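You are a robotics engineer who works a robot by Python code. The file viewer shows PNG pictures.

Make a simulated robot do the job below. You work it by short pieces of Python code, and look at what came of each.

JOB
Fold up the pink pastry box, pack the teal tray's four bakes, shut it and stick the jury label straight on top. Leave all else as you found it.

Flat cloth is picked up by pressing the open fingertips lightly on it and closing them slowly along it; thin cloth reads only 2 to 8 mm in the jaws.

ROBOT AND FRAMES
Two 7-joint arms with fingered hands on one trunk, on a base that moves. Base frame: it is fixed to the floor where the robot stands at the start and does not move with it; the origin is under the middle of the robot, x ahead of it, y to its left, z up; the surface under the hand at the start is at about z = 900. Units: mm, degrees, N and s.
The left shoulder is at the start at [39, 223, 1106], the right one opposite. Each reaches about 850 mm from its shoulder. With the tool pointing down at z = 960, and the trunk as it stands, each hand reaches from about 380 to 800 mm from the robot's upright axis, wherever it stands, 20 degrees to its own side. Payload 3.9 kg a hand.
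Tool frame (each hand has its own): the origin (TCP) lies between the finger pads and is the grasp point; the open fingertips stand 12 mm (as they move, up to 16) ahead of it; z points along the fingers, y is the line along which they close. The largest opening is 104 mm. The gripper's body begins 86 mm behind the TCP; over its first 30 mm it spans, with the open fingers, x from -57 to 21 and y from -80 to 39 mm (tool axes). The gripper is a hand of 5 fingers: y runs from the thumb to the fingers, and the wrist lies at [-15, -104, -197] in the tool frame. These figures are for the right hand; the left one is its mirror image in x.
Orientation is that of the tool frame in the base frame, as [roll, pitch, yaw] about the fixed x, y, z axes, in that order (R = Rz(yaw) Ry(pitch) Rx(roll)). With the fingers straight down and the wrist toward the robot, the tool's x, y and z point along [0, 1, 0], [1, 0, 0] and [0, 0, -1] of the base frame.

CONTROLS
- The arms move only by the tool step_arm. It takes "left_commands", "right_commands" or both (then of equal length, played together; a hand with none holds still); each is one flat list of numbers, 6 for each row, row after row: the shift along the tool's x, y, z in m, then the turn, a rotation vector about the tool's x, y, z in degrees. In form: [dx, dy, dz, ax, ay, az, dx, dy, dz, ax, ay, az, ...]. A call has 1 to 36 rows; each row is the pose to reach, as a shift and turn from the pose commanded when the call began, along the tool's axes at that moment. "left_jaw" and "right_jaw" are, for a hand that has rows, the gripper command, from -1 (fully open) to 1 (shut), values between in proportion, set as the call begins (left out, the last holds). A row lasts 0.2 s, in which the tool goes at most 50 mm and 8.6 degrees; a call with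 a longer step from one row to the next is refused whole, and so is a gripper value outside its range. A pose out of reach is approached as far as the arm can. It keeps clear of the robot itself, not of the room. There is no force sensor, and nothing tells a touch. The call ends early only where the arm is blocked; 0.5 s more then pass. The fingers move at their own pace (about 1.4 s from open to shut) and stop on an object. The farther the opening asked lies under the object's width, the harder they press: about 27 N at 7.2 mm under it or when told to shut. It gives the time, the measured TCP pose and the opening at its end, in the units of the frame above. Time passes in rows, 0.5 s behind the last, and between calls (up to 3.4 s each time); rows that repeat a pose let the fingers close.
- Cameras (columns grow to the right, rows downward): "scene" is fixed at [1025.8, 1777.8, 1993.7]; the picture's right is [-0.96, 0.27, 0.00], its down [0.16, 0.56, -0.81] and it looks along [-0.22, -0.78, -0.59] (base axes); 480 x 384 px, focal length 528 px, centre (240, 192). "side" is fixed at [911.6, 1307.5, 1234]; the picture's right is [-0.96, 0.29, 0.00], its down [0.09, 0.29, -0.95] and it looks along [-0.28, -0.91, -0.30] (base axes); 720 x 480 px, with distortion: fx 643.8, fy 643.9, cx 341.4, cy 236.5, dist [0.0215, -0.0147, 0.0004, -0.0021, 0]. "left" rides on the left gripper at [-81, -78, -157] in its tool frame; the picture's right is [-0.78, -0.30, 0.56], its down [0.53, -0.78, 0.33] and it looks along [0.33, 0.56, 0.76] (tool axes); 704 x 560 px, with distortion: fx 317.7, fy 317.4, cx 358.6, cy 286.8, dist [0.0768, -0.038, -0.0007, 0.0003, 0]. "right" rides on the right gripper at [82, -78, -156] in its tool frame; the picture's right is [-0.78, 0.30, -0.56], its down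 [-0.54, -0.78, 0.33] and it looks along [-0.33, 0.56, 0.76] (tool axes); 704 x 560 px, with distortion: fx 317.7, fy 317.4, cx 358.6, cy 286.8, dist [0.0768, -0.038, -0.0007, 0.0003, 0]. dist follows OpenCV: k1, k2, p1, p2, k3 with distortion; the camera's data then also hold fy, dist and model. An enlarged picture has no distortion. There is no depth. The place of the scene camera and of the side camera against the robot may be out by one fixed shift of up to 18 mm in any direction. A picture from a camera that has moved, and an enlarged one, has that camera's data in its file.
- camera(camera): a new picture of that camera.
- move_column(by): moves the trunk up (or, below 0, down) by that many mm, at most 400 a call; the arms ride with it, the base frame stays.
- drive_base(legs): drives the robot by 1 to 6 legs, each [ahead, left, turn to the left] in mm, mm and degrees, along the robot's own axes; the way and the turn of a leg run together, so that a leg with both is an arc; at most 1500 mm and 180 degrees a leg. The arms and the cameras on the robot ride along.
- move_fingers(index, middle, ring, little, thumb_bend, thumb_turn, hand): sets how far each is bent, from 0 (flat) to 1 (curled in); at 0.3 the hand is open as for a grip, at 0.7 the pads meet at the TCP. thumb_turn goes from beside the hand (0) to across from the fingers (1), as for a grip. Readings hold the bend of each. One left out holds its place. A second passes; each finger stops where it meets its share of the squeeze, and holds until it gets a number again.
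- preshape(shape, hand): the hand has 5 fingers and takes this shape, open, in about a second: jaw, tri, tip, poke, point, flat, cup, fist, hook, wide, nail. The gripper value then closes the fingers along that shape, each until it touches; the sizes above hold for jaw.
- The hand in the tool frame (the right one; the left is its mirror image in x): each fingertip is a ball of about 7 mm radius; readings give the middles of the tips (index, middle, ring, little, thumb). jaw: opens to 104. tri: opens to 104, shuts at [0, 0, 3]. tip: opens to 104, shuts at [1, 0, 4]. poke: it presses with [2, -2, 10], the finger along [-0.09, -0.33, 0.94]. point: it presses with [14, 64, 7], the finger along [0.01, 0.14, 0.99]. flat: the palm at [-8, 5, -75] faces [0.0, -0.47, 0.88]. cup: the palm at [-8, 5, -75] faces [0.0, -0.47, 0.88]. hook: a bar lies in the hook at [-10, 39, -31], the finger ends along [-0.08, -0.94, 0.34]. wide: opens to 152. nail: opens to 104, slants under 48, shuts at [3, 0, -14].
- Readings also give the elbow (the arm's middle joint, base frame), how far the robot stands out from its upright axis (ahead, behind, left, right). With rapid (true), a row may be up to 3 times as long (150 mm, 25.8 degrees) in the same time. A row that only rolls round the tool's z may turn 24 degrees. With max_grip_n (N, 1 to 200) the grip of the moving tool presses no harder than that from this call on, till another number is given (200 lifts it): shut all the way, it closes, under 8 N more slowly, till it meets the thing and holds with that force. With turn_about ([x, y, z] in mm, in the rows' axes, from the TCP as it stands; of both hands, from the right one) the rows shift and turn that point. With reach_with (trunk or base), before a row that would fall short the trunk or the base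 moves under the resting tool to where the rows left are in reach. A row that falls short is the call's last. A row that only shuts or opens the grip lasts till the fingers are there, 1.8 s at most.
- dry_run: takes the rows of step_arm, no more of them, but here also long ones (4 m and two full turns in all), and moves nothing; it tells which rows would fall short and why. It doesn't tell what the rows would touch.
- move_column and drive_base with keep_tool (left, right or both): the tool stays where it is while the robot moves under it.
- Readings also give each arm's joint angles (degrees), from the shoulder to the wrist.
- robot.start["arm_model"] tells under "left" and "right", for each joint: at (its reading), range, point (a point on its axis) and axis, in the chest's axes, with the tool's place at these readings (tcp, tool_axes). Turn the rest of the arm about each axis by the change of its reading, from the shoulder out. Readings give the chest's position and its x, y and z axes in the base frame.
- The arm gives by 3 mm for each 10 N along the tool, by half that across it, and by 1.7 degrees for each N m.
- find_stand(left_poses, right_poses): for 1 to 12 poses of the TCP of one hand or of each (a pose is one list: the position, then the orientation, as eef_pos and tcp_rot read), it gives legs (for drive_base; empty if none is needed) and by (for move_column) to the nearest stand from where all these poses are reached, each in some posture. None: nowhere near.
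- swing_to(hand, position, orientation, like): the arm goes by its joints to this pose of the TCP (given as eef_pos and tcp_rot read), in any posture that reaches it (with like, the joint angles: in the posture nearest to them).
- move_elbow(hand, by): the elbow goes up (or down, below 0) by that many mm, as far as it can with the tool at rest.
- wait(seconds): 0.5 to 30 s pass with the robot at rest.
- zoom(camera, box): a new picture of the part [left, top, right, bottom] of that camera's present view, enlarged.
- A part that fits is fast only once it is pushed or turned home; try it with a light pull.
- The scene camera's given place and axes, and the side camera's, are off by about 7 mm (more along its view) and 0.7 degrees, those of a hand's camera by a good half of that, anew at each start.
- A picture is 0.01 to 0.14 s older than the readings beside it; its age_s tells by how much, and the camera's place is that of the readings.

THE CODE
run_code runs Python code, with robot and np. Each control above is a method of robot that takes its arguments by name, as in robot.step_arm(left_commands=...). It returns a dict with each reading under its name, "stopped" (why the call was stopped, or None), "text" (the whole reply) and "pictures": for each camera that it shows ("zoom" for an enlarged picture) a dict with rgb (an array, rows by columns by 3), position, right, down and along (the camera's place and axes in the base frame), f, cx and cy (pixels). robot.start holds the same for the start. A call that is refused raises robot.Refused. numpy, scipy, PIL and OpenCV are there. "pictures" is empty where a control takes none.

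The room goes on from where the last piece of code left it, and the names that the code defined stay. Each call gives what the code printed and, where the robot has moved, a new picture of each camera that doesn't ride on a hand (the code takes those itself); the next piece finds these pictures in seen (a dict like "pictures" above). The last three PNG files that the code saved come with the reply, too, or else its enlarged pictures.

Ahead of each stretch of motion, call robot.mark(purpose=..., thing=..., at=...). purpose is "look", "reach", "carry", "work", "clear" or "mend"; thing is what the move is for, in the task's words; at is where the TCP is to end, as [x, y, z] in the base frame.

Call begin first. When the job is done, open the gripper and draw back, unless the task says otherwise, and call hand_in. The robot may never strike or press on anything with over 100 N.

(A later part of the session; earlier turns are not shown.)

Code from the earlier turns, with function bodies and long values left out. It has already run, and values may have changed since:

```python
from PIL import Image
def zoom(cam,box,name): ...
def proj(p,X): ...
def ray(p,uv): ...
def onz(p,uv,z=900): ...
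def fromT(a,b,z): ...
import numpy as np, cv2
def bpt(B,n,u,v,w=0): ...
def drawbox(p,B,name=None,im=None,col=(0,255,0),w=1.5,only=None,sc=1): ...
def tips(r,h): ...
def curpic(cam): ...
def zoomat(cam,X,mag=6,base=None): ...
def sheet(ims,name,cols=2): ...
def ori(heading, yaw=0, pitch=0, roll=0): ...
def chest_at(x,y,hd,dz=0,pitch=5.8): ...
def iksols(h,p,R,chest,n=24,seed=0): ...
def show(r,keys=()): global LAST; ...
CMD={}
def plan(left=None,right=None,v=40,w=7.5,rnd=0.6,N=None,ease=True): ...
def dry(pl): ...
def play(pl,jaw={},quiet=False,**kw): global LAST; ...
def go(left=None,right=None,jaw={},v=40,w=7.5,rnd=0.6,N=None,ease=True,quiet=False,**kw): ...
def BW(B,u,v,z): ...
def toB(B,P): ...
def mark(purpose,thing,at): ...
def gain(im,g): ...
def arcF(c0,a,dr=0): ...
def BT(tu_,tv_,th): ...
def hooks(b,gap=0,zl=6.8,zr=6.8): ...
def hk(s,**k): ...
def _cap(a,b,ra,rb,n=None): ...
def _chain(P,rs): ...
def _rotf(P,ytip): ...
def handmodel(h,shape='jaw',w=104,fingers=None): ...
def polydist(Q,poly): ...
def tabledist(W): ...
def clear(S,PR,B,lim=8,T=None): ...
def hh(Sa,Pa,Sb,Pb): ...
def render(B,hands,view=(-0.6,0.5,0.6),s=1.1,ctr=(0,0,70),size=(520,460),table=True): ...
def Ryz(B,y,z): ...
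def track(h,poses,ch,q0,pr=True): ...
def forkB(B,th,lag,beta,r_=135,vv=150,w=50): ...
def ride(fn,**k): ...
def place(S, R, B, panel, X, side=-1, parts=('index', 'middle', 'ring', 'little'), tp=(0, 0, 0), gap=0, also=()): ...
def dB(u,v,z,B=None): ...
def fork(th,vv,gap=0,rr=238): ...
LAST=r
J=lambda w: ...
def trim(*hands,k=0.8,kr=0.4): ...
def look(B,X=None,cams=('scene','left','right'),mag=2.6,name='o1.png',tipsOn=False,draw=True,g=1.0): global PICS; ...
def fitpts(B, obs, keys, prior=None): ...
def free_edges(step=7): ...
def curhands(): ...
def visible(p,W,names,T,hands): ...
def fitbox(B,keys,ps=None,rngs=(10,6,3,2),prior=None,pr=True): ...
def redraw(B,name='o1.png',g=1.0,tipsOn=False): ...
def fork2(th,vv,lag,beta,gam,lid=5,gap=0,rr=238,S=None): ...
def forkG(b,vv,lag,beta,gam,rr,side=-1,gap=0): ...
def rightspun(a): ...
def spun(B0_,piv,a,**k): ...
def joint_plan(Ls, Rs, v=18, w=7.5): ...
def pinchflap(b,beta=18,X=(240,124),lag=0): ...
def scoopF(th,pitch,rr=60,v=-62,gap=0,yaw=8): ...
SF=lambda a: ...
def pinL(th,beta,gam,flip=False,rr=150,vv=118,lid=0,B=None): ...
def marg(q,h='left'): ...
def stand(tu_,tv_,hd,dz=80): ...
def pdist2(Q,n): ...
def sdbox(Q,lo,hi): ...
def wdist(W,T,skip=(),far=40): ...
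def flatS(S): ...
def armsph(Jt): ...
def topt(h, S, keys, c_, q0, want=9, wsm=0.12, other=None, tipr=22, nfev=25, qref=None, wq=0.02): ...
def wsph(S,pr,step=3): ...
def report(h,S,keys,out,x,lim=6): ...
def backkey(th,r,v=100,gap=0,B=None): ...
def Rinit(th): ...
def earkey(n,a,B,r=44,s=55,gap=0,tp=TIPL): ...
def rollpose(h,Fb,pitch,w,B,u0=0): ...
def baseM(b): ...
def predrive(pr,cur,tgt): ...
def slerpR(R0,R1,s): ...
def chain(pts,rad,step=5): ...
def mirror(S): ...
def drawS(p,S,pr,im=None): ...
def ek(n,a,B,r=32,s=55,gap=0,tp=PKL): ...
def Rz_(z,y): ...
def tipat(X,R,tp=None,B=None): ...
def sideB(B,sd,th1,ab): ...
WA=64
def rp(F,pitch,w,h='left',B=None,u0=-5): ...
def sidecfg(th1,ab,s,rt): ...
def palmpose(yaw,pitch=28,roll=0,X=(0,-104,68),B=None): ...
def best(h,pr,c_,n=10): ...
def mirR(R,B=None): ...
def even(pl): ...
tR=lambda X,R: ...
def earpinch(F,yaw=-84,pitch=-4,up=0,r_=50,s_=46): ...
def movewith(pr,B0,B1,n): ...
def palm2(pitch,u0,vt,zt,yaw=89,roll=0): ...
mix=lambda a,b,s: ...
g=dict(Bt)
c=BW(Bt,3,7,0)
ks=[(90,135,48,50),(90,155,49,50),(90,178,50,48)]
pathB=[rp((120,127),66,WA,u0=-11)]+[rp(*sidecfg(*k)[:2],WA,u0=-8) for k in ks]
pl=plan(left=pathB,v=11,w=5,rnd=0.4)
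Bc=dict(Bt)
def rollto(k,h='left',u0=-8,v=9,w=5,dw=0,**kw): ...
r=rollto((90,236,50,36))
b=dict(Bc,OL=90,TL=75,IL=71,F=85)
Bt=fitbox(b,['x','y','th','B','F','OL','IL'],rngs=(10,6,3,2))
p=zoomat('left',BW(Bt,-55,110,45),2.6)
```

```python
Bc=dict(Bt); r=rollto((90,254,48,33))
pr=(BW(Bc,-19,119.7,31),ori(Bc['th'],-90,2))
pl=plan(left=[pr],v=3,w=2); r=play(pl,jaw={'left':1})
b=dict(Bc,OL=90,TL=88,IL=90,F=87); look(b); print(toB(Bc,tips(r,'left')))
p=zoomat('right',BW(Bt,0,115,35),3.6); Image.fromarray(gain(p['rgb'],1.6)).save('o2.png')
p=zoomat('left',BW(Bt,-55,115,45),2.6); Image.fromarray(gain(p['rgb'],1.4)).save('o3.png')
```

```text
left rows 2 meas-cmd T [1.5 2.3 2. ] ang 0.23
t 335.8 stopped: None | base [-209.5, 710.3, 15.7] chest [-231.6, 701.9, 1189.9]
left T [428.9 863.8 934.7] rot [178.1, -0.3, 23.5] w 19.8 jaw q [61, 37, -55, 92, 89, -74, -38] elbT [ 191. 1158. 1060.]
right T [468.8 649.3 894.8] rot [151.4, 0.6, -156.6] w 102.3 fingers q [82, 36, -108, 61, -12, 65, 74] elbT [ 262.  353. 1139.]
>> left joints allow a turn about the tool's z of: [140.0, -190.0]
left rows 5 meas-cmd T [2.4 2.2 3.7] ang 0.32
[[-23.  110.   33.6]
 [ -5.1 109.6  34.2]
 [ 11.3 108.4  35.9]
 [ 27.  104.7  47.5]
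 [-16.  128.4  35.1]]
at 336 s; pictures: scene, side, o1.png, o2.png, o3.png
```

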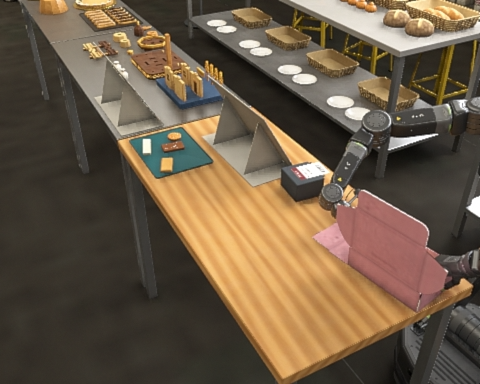

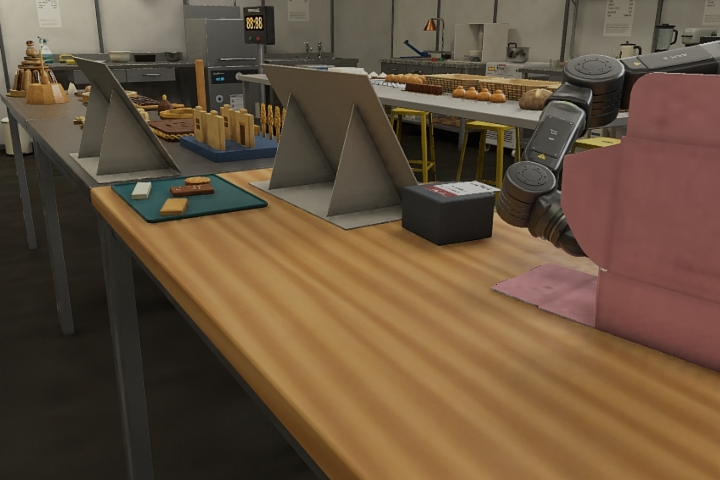

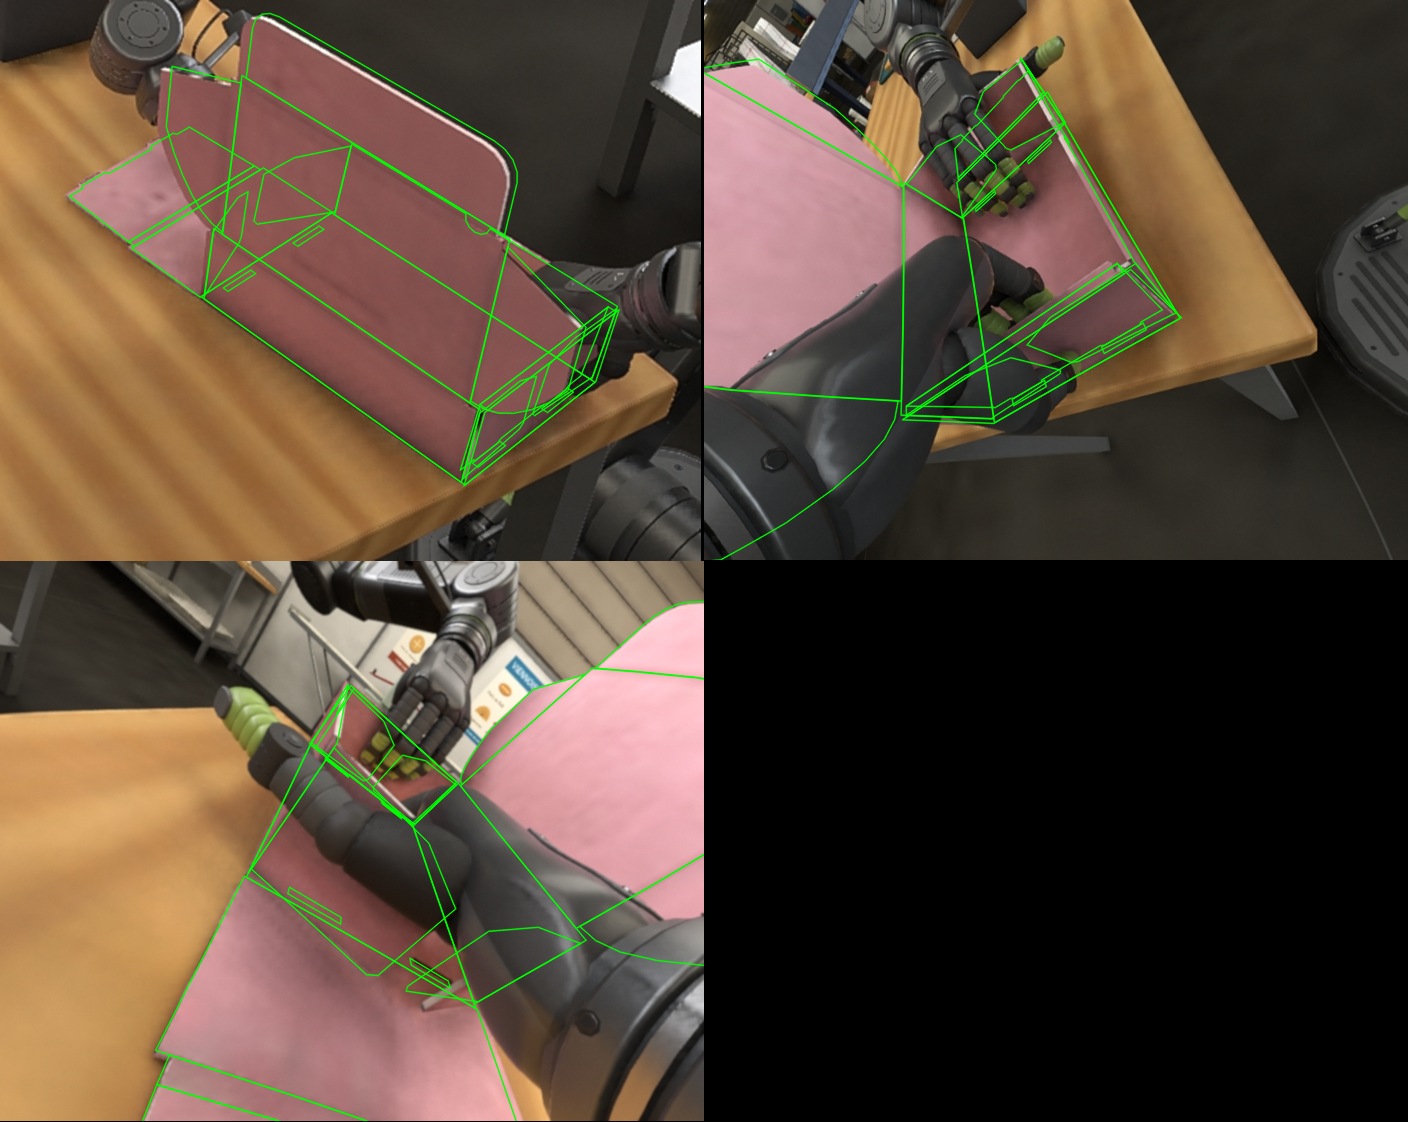

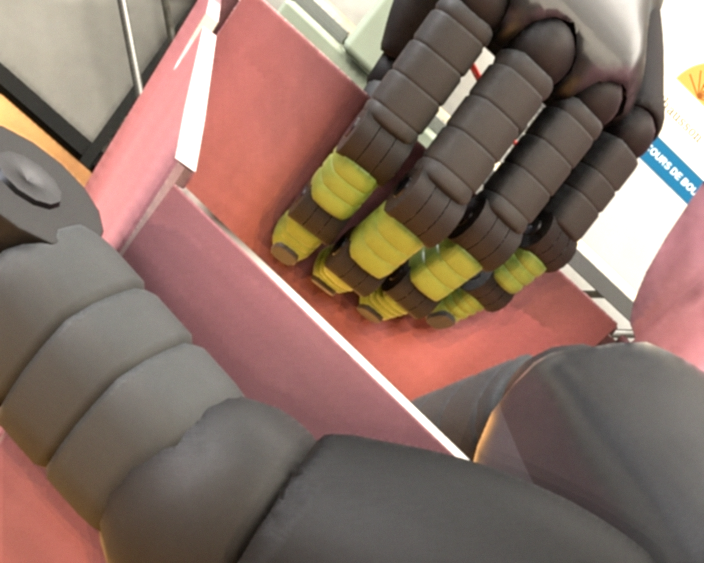

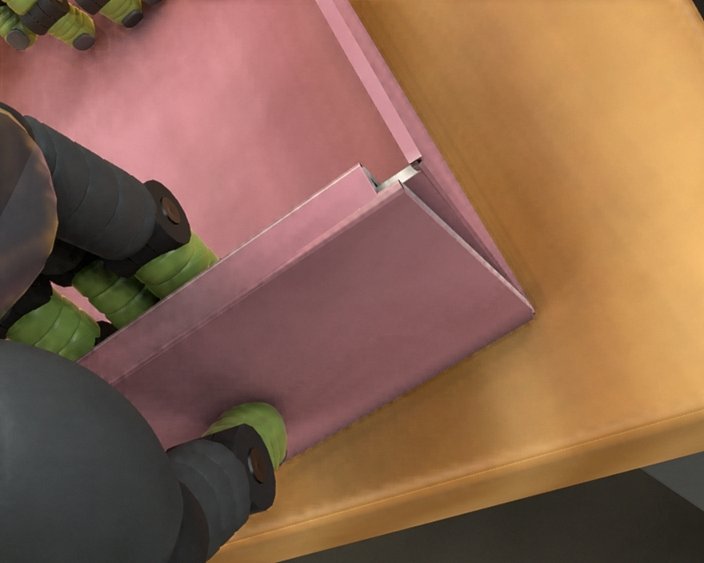

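```python
import inspect
look(Bc,cams=('scene','side','left','right'),draw=False,mag=3.2)
print(LAST['text'])
```

```text
t: 335.8
left_eef_pos: [223.6, 938.1, 934.7]
left_tcp_rot: [178.1, -0.3, 23.5]
left_width: 19.8
left_shape: jaw
left_bend: [0.7, 0.69, 0.67, 0.64, 0.64, 1.0]
left_fingertips: [[-6.8, 11.4, 1.4], [11.1, 11.8, 0.9], [27.6, 13.1, -0.6], [43.3, 17.1, -12.0], [0.3, -7.0, -0.6]]
left_joint angles: [60.7, 37.0, -54.9, 92.5, 88.9, -73.7, -38.1]
left_elbow: [-74.0, 1170.9, 1059.6]
right_eef_pos: [310.7, 738.1, 894.8]
right_tcp_rot: [151.4, 0.6, -156.6]
right_width: 102.3
right_shape: fingers
right_bend: [0.47, 0.47, 0.47, 0.47, 0.34, 0.08]
right_fingertips: [[6.1, 37.3, 4.1], [-10.0, 37.3, 1.5], [-27.3, 36.9, -0.2], [-45.3, 39.4, -12.1], [96.1, 12.1, -67.0]]
right_joint angles: [82.3, 35.8, -107.5, 61.3, -12.4, 64.6, 73.5]
right_elbow: [175.4, 403.0, 1139.2]
left joints allow a turn about the tool's z of: [140.0, -190.0]
trunk travel left (down, up): [-305.0, 86.0]
robot x, y, heading: [-209.5, 710.3, 15.7]
stands out: [597.0, 365.0, 488.0, 471.0]
chest position: [-231.6, 701.9, 1189.9]
chest axes: [[0.9617, 0.2725, -0.0288], [-0.2726, 0.9621, -0.0004], [0.0276, 0.0083, 0.9996]]
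at 336 s; pictures: o1.png
```

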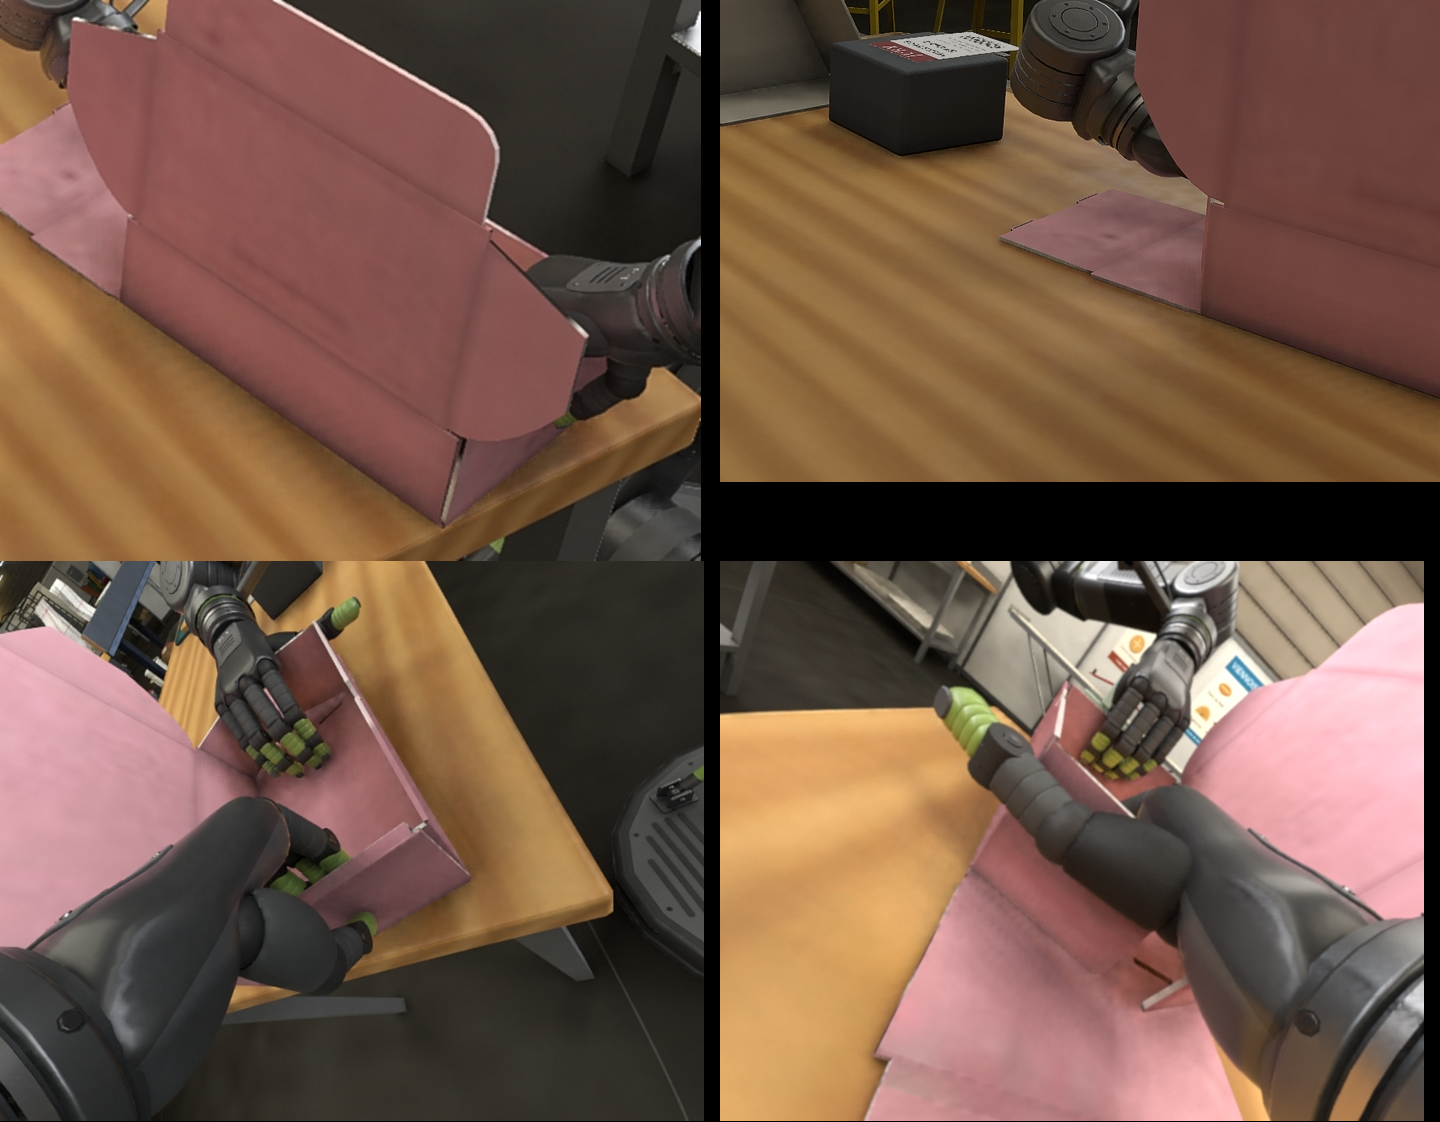

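```python
a=zoomat('left',BW(Bc,-55,118,60),4)
b=zoomat('right',BW(Bc,-30,115,40),3.5)
c=zoomat('scene',BW(Bc,60,120,50),6)
d=zoomat('left',BW(Bc,-75,120,72),6)
ims=[np.ascontiguousarray(gain(x['rgb'],1.1)) for x in (a,b,d)]+[cv2.resize(np.asarray(c['rgb']),(704,560))]
sheet(ims,'o1.png',2)
```

```text
at 336 s; pictures: o1.png
```

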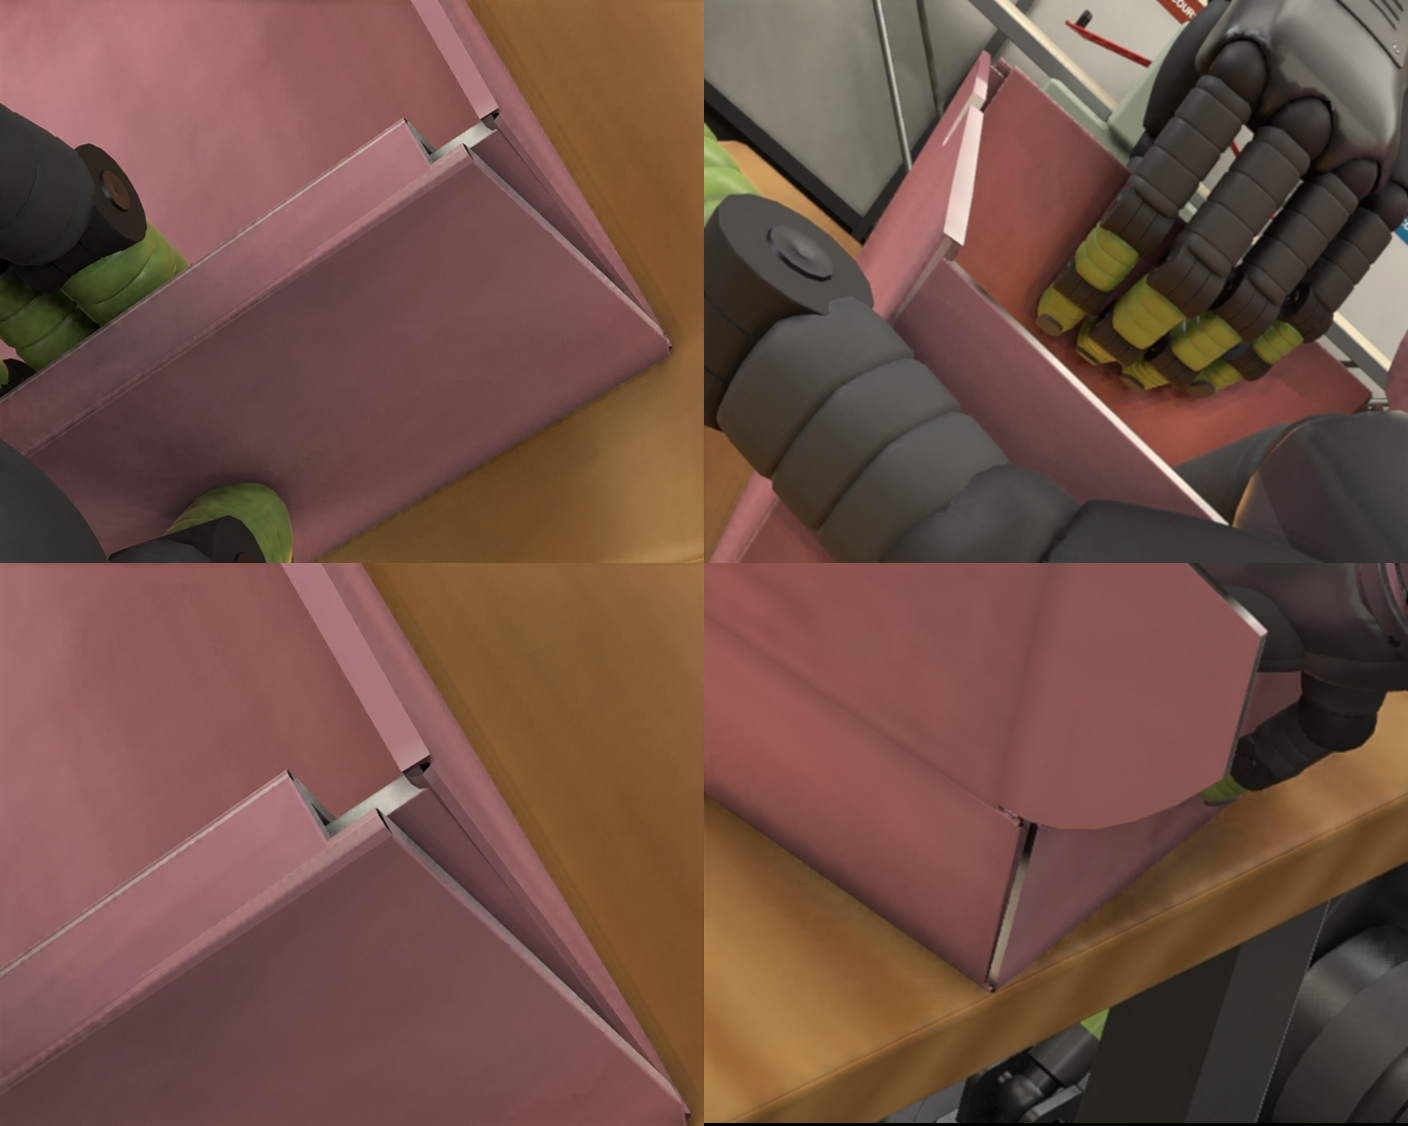

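```python
KNOWN=('t:','left_','right_','trunk travel','robot x','stands out','chest ','left joints allow','right joints allow')
def heard(r):
    for l in r['text'].split('\n'):
        if not l.startswith(KNOWN): print('>>',l)
if '_play0' not in globals(): _play0=play
def play(pl,jaw={},quiet=False,**kw):
    r=_play0(pl,jaw,quiet,**kw)
    if quiet: heard(LAST)
    return r
# pixel picks in d (704x560)
pk={'OLtop':(382,812-563),'OLbot':(688,1112-563),'ILtop':(290,772-563),'Ftop':(430,757-563)}
def rayB(p,px):
    o,dv=np.array(p['position']),None
    r_=ray(p,px); return r_
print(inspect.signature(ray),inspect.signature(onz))
for B_ in (dict(Bc,OL=90,TL=90,IL=90),dict(Bc,OL=90,TL=63,IL=117),dict(Bc,OL=90,TL=45,IL=130)):
    pts={'OLtop_out':bpt(B_,'OL',-80.37,196.4,-1.5),'OLtop_mid':bpt(B_,'OL',-80.37,196.4,0),'OLbot':bpt(B_,'OL',-80.37,123.06,-1.5),'ILtop_out':bpt(B_,'IL',-76.55,202.93,-1.5),'ILtop_mid':bpt(B_,'IL',-76.55,202.93,0),'TLend_out':bpt(B_,'TL',-76.55,202.93,-1.5),'Ftop':bpt(B_,'F',-152.2,120.05,-1.5)}
    print({k:np.round(proj(d,v_)).tolist() for k,v_ in pts.items()})
    print(toB(B_,pts['OLtop_out']),toB(B_,pts['ILtop_out']))
print(pk, toB(Bc,np.array(d['position'])))
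```

```text
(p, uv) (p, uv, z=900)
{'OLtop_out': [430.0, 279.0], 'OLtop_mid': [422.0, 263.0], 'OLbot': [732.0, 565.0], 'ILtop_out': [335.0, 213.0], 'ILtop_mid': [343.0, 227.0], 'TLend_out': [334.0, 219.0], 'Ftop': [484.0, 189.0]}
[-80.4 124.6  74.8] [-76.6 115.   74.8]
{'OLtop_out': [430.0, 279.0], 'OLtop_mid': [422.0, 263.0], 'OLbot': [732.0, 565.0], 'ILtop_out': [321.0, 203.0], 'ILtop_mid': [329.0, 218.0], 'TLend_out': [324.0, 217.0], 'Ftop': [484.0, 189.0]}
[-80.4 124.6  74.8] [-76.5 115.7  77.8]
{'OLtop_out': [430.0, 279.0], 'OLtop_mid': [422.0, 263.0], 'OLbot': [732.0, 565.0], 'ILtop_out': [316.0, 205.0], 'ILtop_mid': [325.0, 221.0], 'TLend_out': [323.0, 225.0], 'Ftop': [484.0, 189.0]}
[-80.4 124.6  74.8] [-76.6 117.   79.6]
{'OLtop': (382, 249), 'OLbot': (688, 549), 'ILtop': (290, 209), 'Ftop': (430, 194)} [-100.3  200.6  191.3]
at 336 s; pictures: none, as the robot has not moved
```

```python
P,R=CMD['left']
print(toB(Bc,P))
tg=(P+np.array([0,0,-9.]),R)
mark('work','pink pastry box: press the left inner wall down into its slots',tg[0])
go(left=[tg],v=3,w=3)
a=zoomat('left',BW(Bc,-55,118,60),4)
b=zoomat('right',BW(Bc,-30,115,40),3.5)
d2=zoomat('left',BW(Bc,-75,120,72),6)
sheet([np.ascontiguousarray(gain(x['rgb'],1.1)) for x in (a,b,d2,d)],'o1.png',2)
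print(LAST['left_fingertips'])
```

```text
[-19.  119.7  31. ]
t 337.6 stopped: None | base [-209.5, 710.3, 15.7] chest [-233.5, 702.6, 1191.0]
left T [428.9 863.5 934.5] rot [177.6, -0.7, 23.5] w 16.0 jaw q [61, 37, -56, 92, 89, -72, -39] elbT [ 191. 1156. 1064.]
right T [467.4 650.3 895.5] rot [150.7, 0.4, -156.3] w 102.7 fingers q [82, 36, -107, 61, -12, 65, 73] elbT [ 264.  356. 1137.]
>> left joints allow a turn about the tool's z of: [140.0, -190.0]
left rows 5 meas-cmd T [ 2.4  2.  12.5] ang 0.81
[[-6.1, 10.2, 2.2], [11.1, 12.1, 1.9], [27.7, 11.6, 0.6], [41.5, 14.0, -12.3], [0.4, -7.2, -0.7]]
at 338 s; pictures: scene, side, o1.png
```

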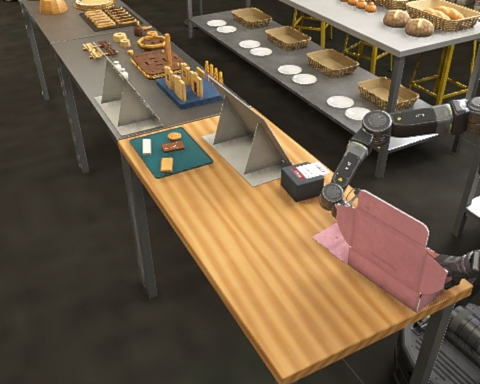

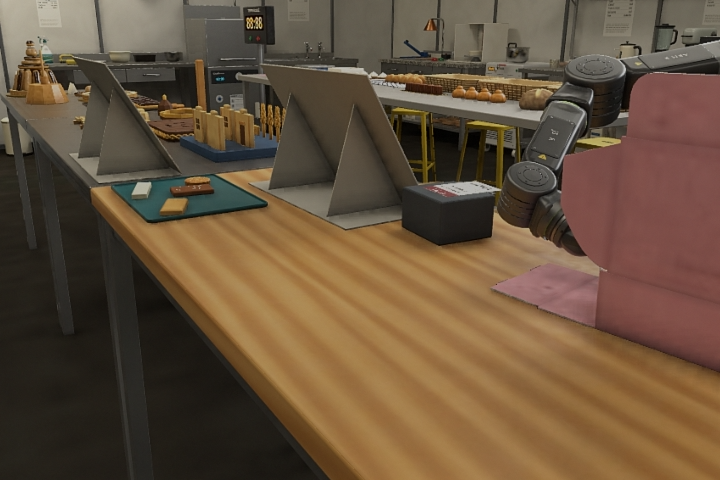

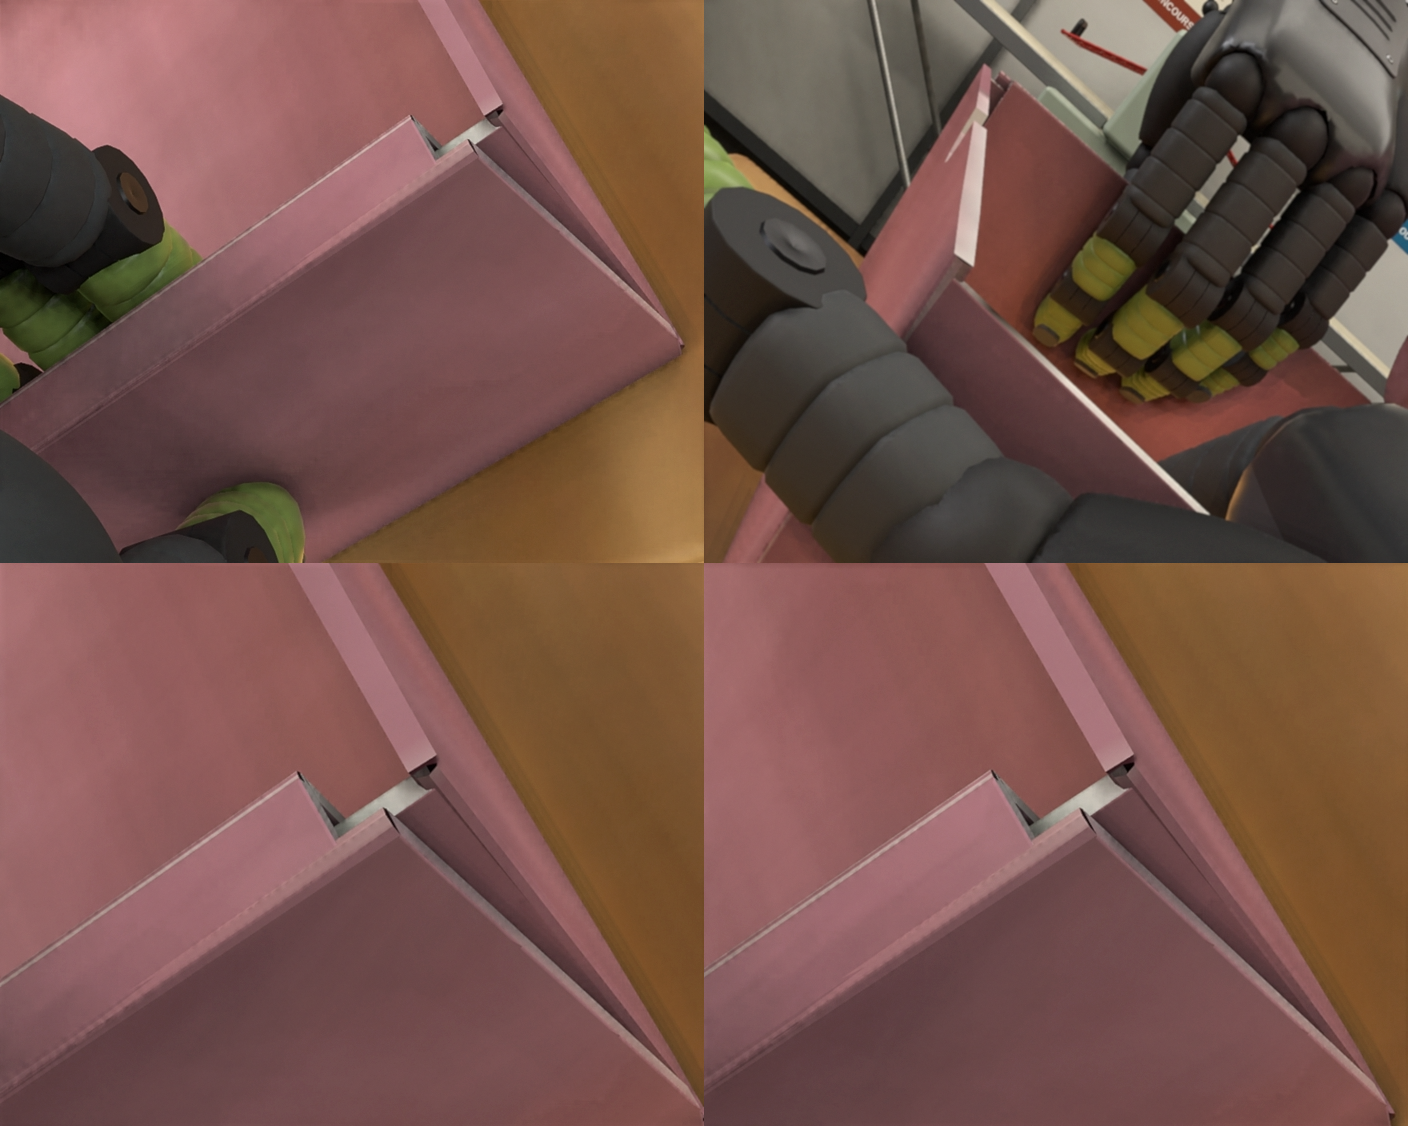

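```python
X=BW(Bc,-80,120,74)
for nm,dd in (('u',(1,0,0)),('v',(0,-1,0)),('z',(0,0,1))):
    print(nm,np.round(np.array(proj(d2,BW(Bc,-80+dd[0],120+dd[1],74+dd[2])))-np.array(proj(d2,X)),1))
p=curpic('left'); 
u_,v_=proj(p,BW(Bc,-78,121,73))
e=zoom('left',[u_-44,v_-35,u_+44,v_+35],'e.png')
im=cv2.resize(np.asarray(d2['rgb'])[160:340,260:480],None,fx=5,fy=5,interpolation=cv2.INTER_CUBIC)
pr_=curpic('right'); b2=zoomat('right',BW(Bc,-76,117,70),6); b3=zoomat('right',BW(Bc,70,117,65),6)
sheet([gain(im,1.3)],'o1.png',1)
sheet([np.ascontiguousarray(gain(x['rgb'],1.3)) for x in (b2,b3)],'o2.png',2)
```

```text
u [-11.5   7.7]
v [-5.3 -9.9]
z [-6.  -5.6]
at 338 s; pictures: e.png, o1.png, o2.png
```

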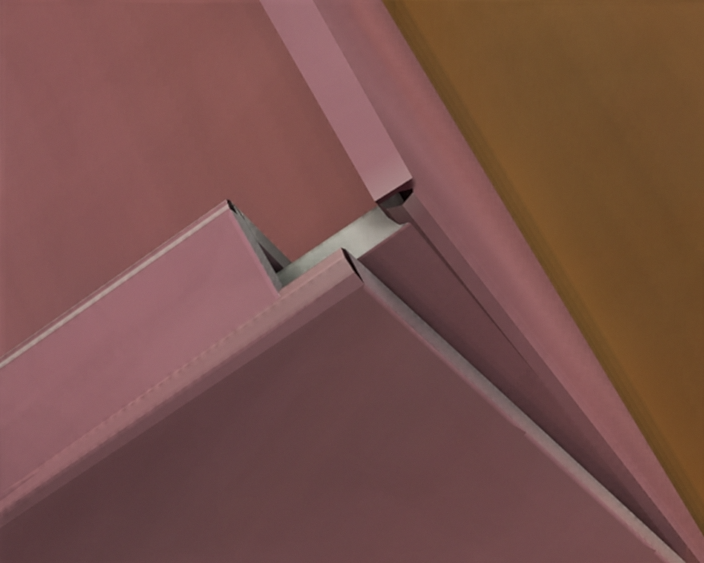

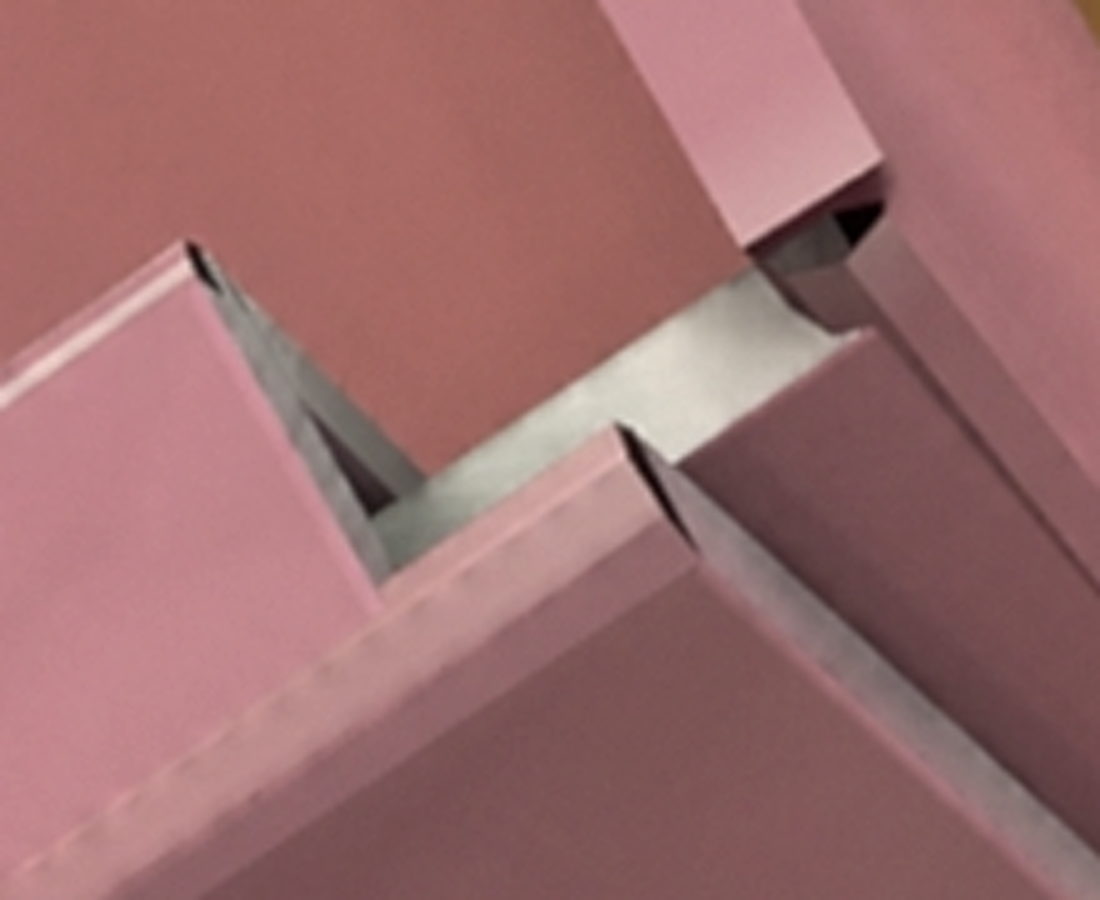

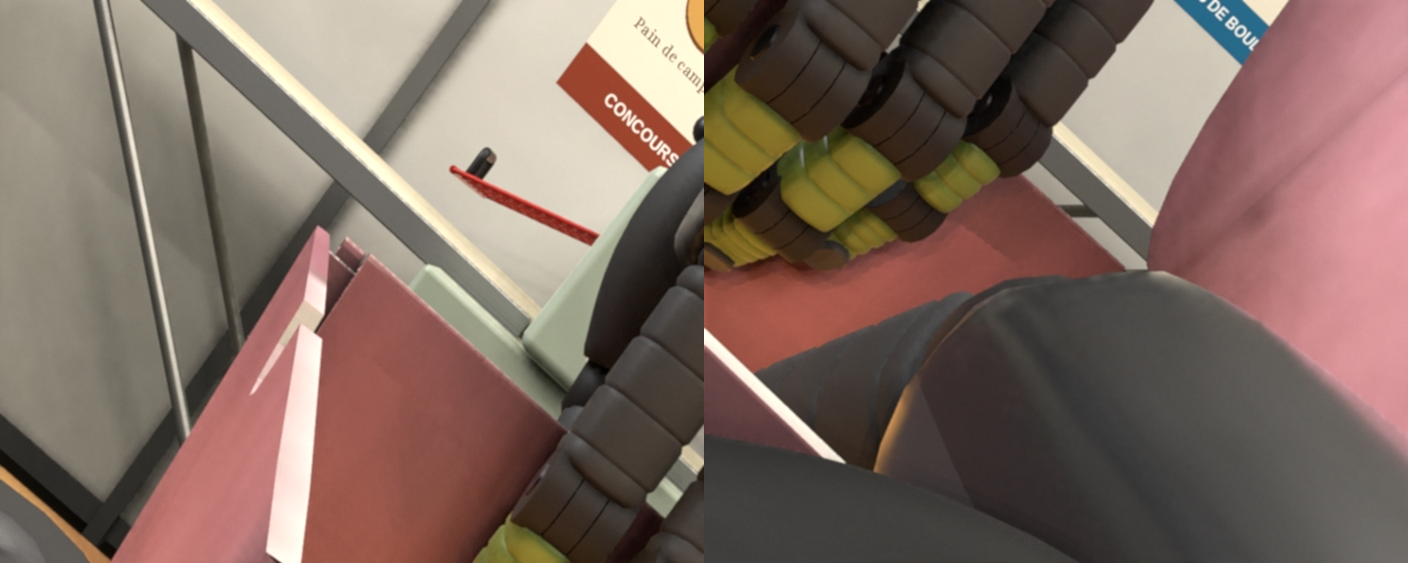

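```python
print('right cam in box',toB(Bc,np.array(b2['position'])))
X=BW(Bc,-78,120,74)
for nm,dd in (('u',(1,0,0)),('v',(0,-1,0)),('z',(0,0,1))):
    print(nm,np.round(np.array(proj(b2,BW(Bc,-78+dd[0],120+dd[1],74+dd[2])))-np.array(proj(b2,X)),2))
for u_ in (-86,-76.5):
    dd=np.array(proj(d2,BW(Bc,u_,114,74)))-np.array(proj(d2,BW(Bc,u_,120,74))); print(u_,dd,dd[0]/dd[1])
im=cv2.resize(np.asarray(b2['rgb'])[200:340,290:450],None,fx=6,fy=6,interpolation=cv2.INTER_CUBIC)
sheet([gain(im,1.4)],'o1.png',1)
```

```text
right cam in box [ -96.4 -241.3   99.1]
u [4.6 4.1]
v [-0.   0.6]
z [ 3.7 -5.1]
-86 [-33.6 -58.1] 0.5773285357008361
-76.5 [-30.1 -58.6] 0.5138559409627461
at 338 s; pictures: o1.png
```

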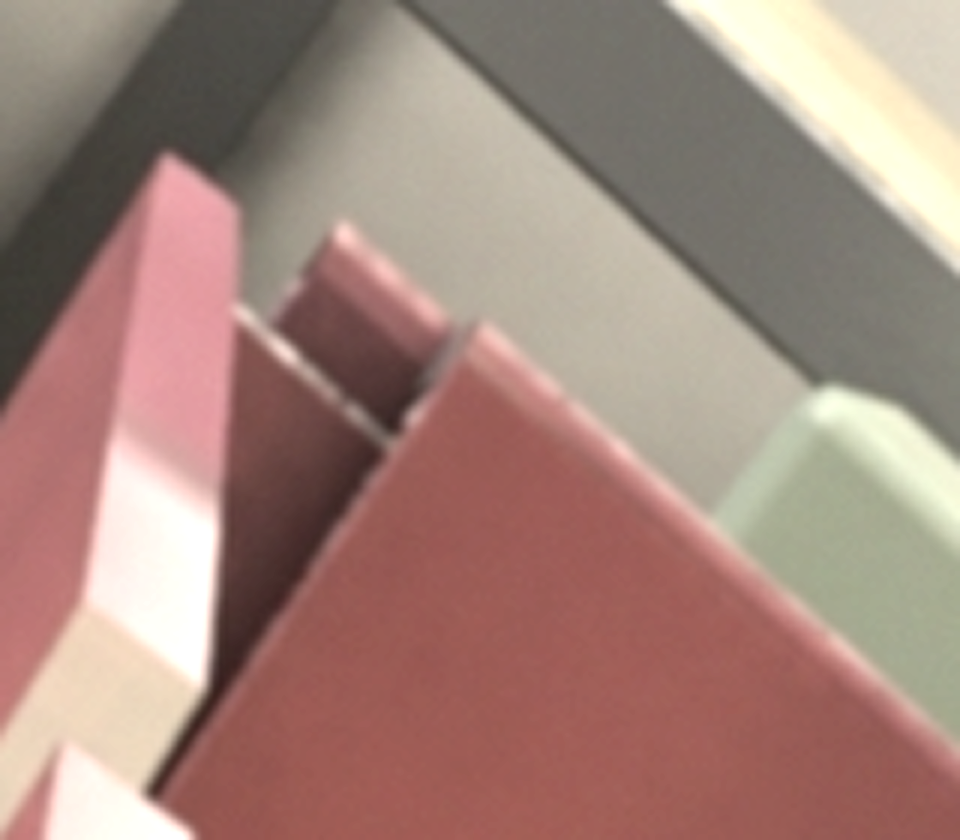

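```python
P,R=CMD['left']
tg=(P+np.array([0,0,4.]),R)
mark('work','pink pastry box: check that the left inner wall holds',tg[0])
go(left=[tg],jaw={'left':J(30)},N=4)
print(LAST['text'])
a=zoomat('left',BW(Bc,-55,118,60),4)
b=zoomat('right',BW(Bc,-30,115,40),3.5)
d3=zoomat('left',BW(Bc,-75,120,72),6)
sheet([np.ascontiguousarray(gain(x['rgb'],1.1)) for x in (a,b,d3,d2)],'o1.png',2)
```

```text
t 339.9 stopped: None | base [-209.4, 710.3, 15.7] chest [-230.5, 702.0, 1190.6]
left T [427.2 862.3 927.2] rot [178.2, 0.0, 23.4] w 30.5 jaw q [60, 37, -56, 92, 89, -72, -38] elbT [ 189. 1159. 1058.]
right T [470.6 648.5 897.9] rot [150.6, 0.4, -156.8] w 102.8 fingers q [82, 36, -107, 61, -12, 65, 73] elbT [ 266.  354. 1137.]
>> left joints allow a turn about the tool's z of: [140.0, -190.0]
left rows 4 meas-cmd T [0.7 0.7 1.2] ang 0.21
t: 339.9
left_eef_pos: [222.3, 936.3, 927.2]
left_tcp_rot: [178.2, 0.0, 23.4]
left_width: 30.5
left_shape: jaw
left_bend: [0.59, 0.58, 0.59, 0.58, 0.59, 1.0]
left_fingertips: [[-6.0, 22.2, 3.9], [11.3, 22.5, 3.4], [27.9, 22.0, 0.5], [42.4, 23.5, -11.1], [-0.3, -22.7, 2.5]]
left_joint angles: [60.3, 37.3, -56.1, 92.4, 89.0, -72.3, -38.4]
left_elbow: [-76.6, 1172.3, 1058.2]
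right_eef_pos: [312.7, 737.7, 897.9]
right_tcp_rot: [150.6, 0.4, -156.8]
right_width: 102.8
right_shape: fingers
right_bend: [0.47, 0.46, 0.47, 0.47, 0.34, 0.08]
right_fingertips: [[6.1, 37.3, 4.1], [-9.3, 37.1, 5.9], [-27.3, 36.9, -0.2], [-45.3, 39.4, -12.1], [96.1, 12.1, -67.0]]
right_joint angles: [82.1, 35.9, -107.2, 61.1, -11.9, 64.9, 73.3]
right_elbow: [179.3, 404.8, 1137.0]
left joints allow a turn about the tool's z of: [140.0, -190.0]
trunk travel left (down, up): [-305.0, 86.0]
robot x, y, heading: [-209.4, 710.3, 15.7]
stands out: [598.0, 364.0, 488.0, 472.0]
chest position: [-230.5, 702.0, 1190.6]
chest axes: [[0.9617, 0.2724, -0.0295], [-0.2725, 0.9622, 0.0004], [0.0285, 0.0077, 0.9996]]
at 340 s; pictures: scene, side, o1.png
```

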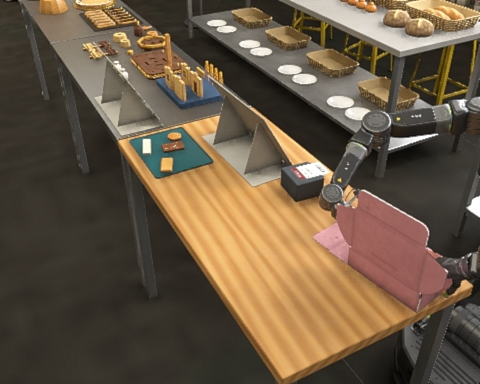

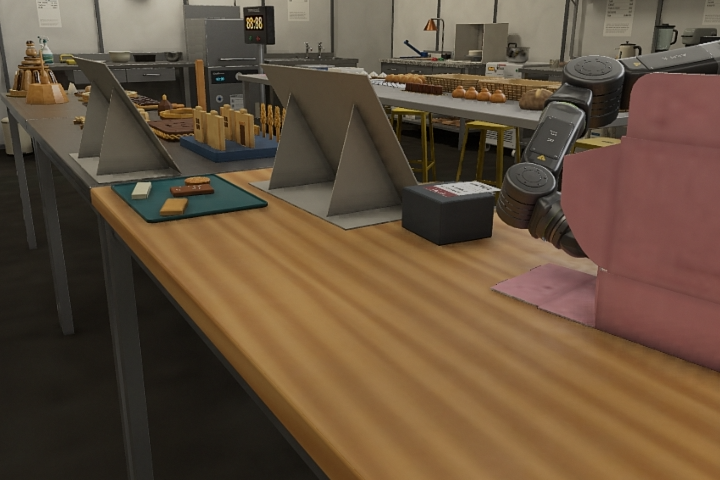

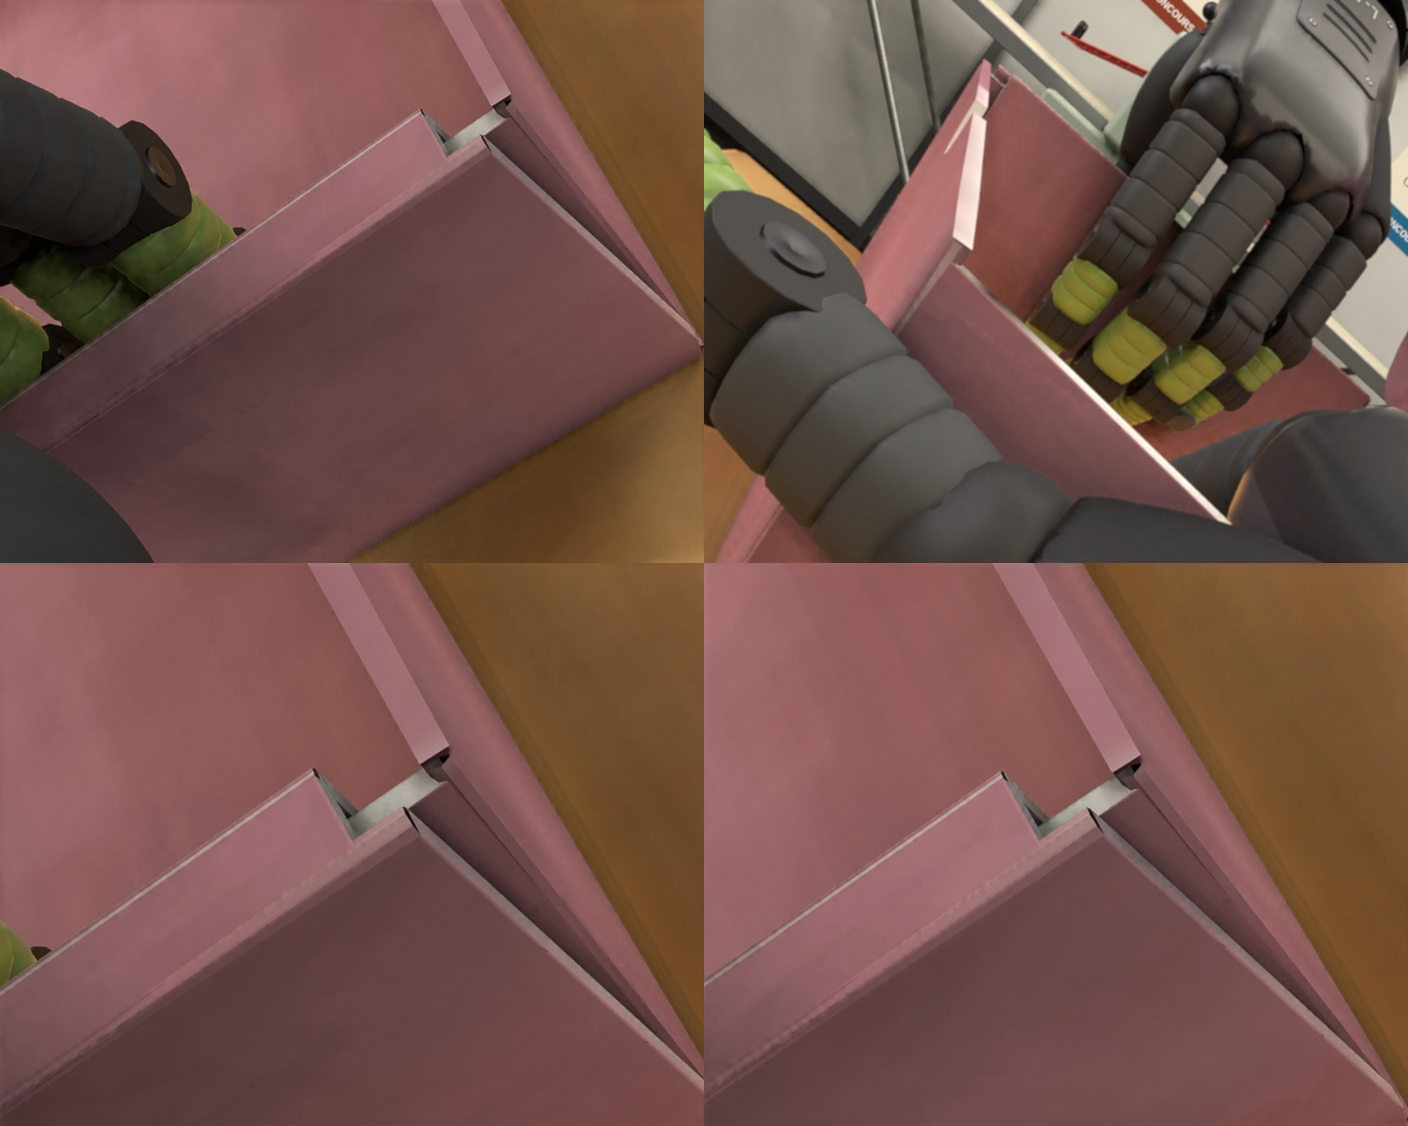

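```python
am=robot.start['arm_model']
def standB(B,u,v,hd,dz=80):
    c=BW(B,u,v,0); return chest_at(c[0],c[1],B['th']+hd,dz)
def rollpath(h,B,u0=-8):
    Ps=[(rollpose(h,F,p,64,B,u0),64) for F,p in (((305,-36),60),((243,-46),62),((238,15),62),((225,62),62),((186,101),68),((148,122),68),((120,127),66))]
    for k in ((90,135,48,50),(90,155,49,50),(90,178,50,48),(90,207,50,42),(90,236,50,36),(90,254,48,33)):
        F,p,w_=sidecfg(*k); Ps.append((rollpose(h,F,p,w_,B,u0),w_))
    sg=1 if h=='left' else -1
    Ps.append(((BW(B,u0-11,sg*119.7,31),ori(B['th'],-90*sg,2)),9))
    return Ps
B2=dict(Bc,**BT(450,770,13-90))
RP=rollpath('right',B2)
print([round(w_) for _,w_ in RP])
qR=np.array(LAST['right_joint angles'])
for (u,v,hd) in ((-505,-85,8),(-505,-20,0),(-470,0,0),(-480,-40,-10)):
    c_=standB(B2,u,v,hd)
    print('stand',u,v,hd)
    for i in (0,4,9,13):
        s=iksols('right',*RP[i][0],c_,n=16)
        pos=[a for a in s if a[1][5]>0][:1]; neg=[a for a in s if a[1][5]<0][:1]
        print('  ',i,[(round(a[0]),a[1].round().astype(int).tolist()) for a in pos+neg])
```

```text
[64, 64, 64, 64, 64, 64, 64, 66, 65, 62, 53, 38, 25, 9]
stand -505 -85 8
   0 [(17, [53, 50, -86, 40, 8, 98, 51]), (12, [33, 39, -19, 40, 138, -103, -110])]
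   4 [(46, [40, 54, -50, 80, -6, 69, 69]), (29, [24, 31, -5, 80, 135, -81, -85])]
   9 [(44, [46, 39, -35, 98, -75, 63, 128]), (46, [55, 47, -50, 98, 116, -53, -56])]
   13 [(33, [99, 44, -105, 99, -65, 44, 139]), (38, [59, 37, -48, 99, 85, -77, -35])]
stand -505 -20 0
   0 []
   4 [(33, [49, 46, -54, 65, -10, 82, 74]), (15, [35, 20, 4, 65, 122, -100, -80])]
   9 [(54, [82, 49, -87, 90, -32, 49, 99]), (44, [58, 42, -50, 90, 120, -63, -64])]
   13 [(37, [102, 40, -110, 92, -53, 47, 123]), (34, [61, 34, -49, 92, 89, -81, -45])]
stand -470 0 0
   0 []
   4 [(33, [42, 52, -48, 73, -10, 82, 74]), (14, [29, 21, 9, 73, 123, -101, -77])]
   9 [(10, [115, 47, -137, 98, 13, 43, 64]), (42, [54, 48, -48, 98, 122, -61, -63])]
   13 [(38, [102, 47, -109, 101, -57, 46, 127]), (37, [59, 41, -50, 101, 92, -78, -42])]
stand -480 -40 -10
   0 []
   4 [(35, [57, 35, -64, 63, -11, 80, 74]), (21, [44, 25, -32, 63, 143, -87, -91])]
   9 [(23, [106, 28, -124, 86, 9, 44, 72]), (49, [61, 28, -54, 86, 115, -65, -62])]
   13 [(39, [100, 26, -108, 88, -52, 47, 124]), (33, [64, 20, -54, 88, 86, -82, -45])]
at 340 s; pictures: none, as the robot has not moved
```

```python
p=curpic('right'); im=np.ascontiguousarray(gain(p['rgb'],1.5)); im=cv2.resize(im,None,fx=2,fy=2)
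for tv_ in (1500,2000,2500,3000,4000):
    for tu_ in (-500,0,500,1000,1500):
        X=fromT(tu_,tv_,0)
        if (X-p['position'])@p['along']>100:
            u_,v_=proj(p,X); cv2.circle(im,(int(u_*2),int(v_*2)),3,(0,255,0),-1); cv2.putText(im,f'{tu_},{tv_}',(int(u_*2)+3,int(v_*2)),0,0.4,(0,255,255),1)
sheet([im[:700]],'o1.png',1)
```

```text
at 340 s; pictures: o1.png
```

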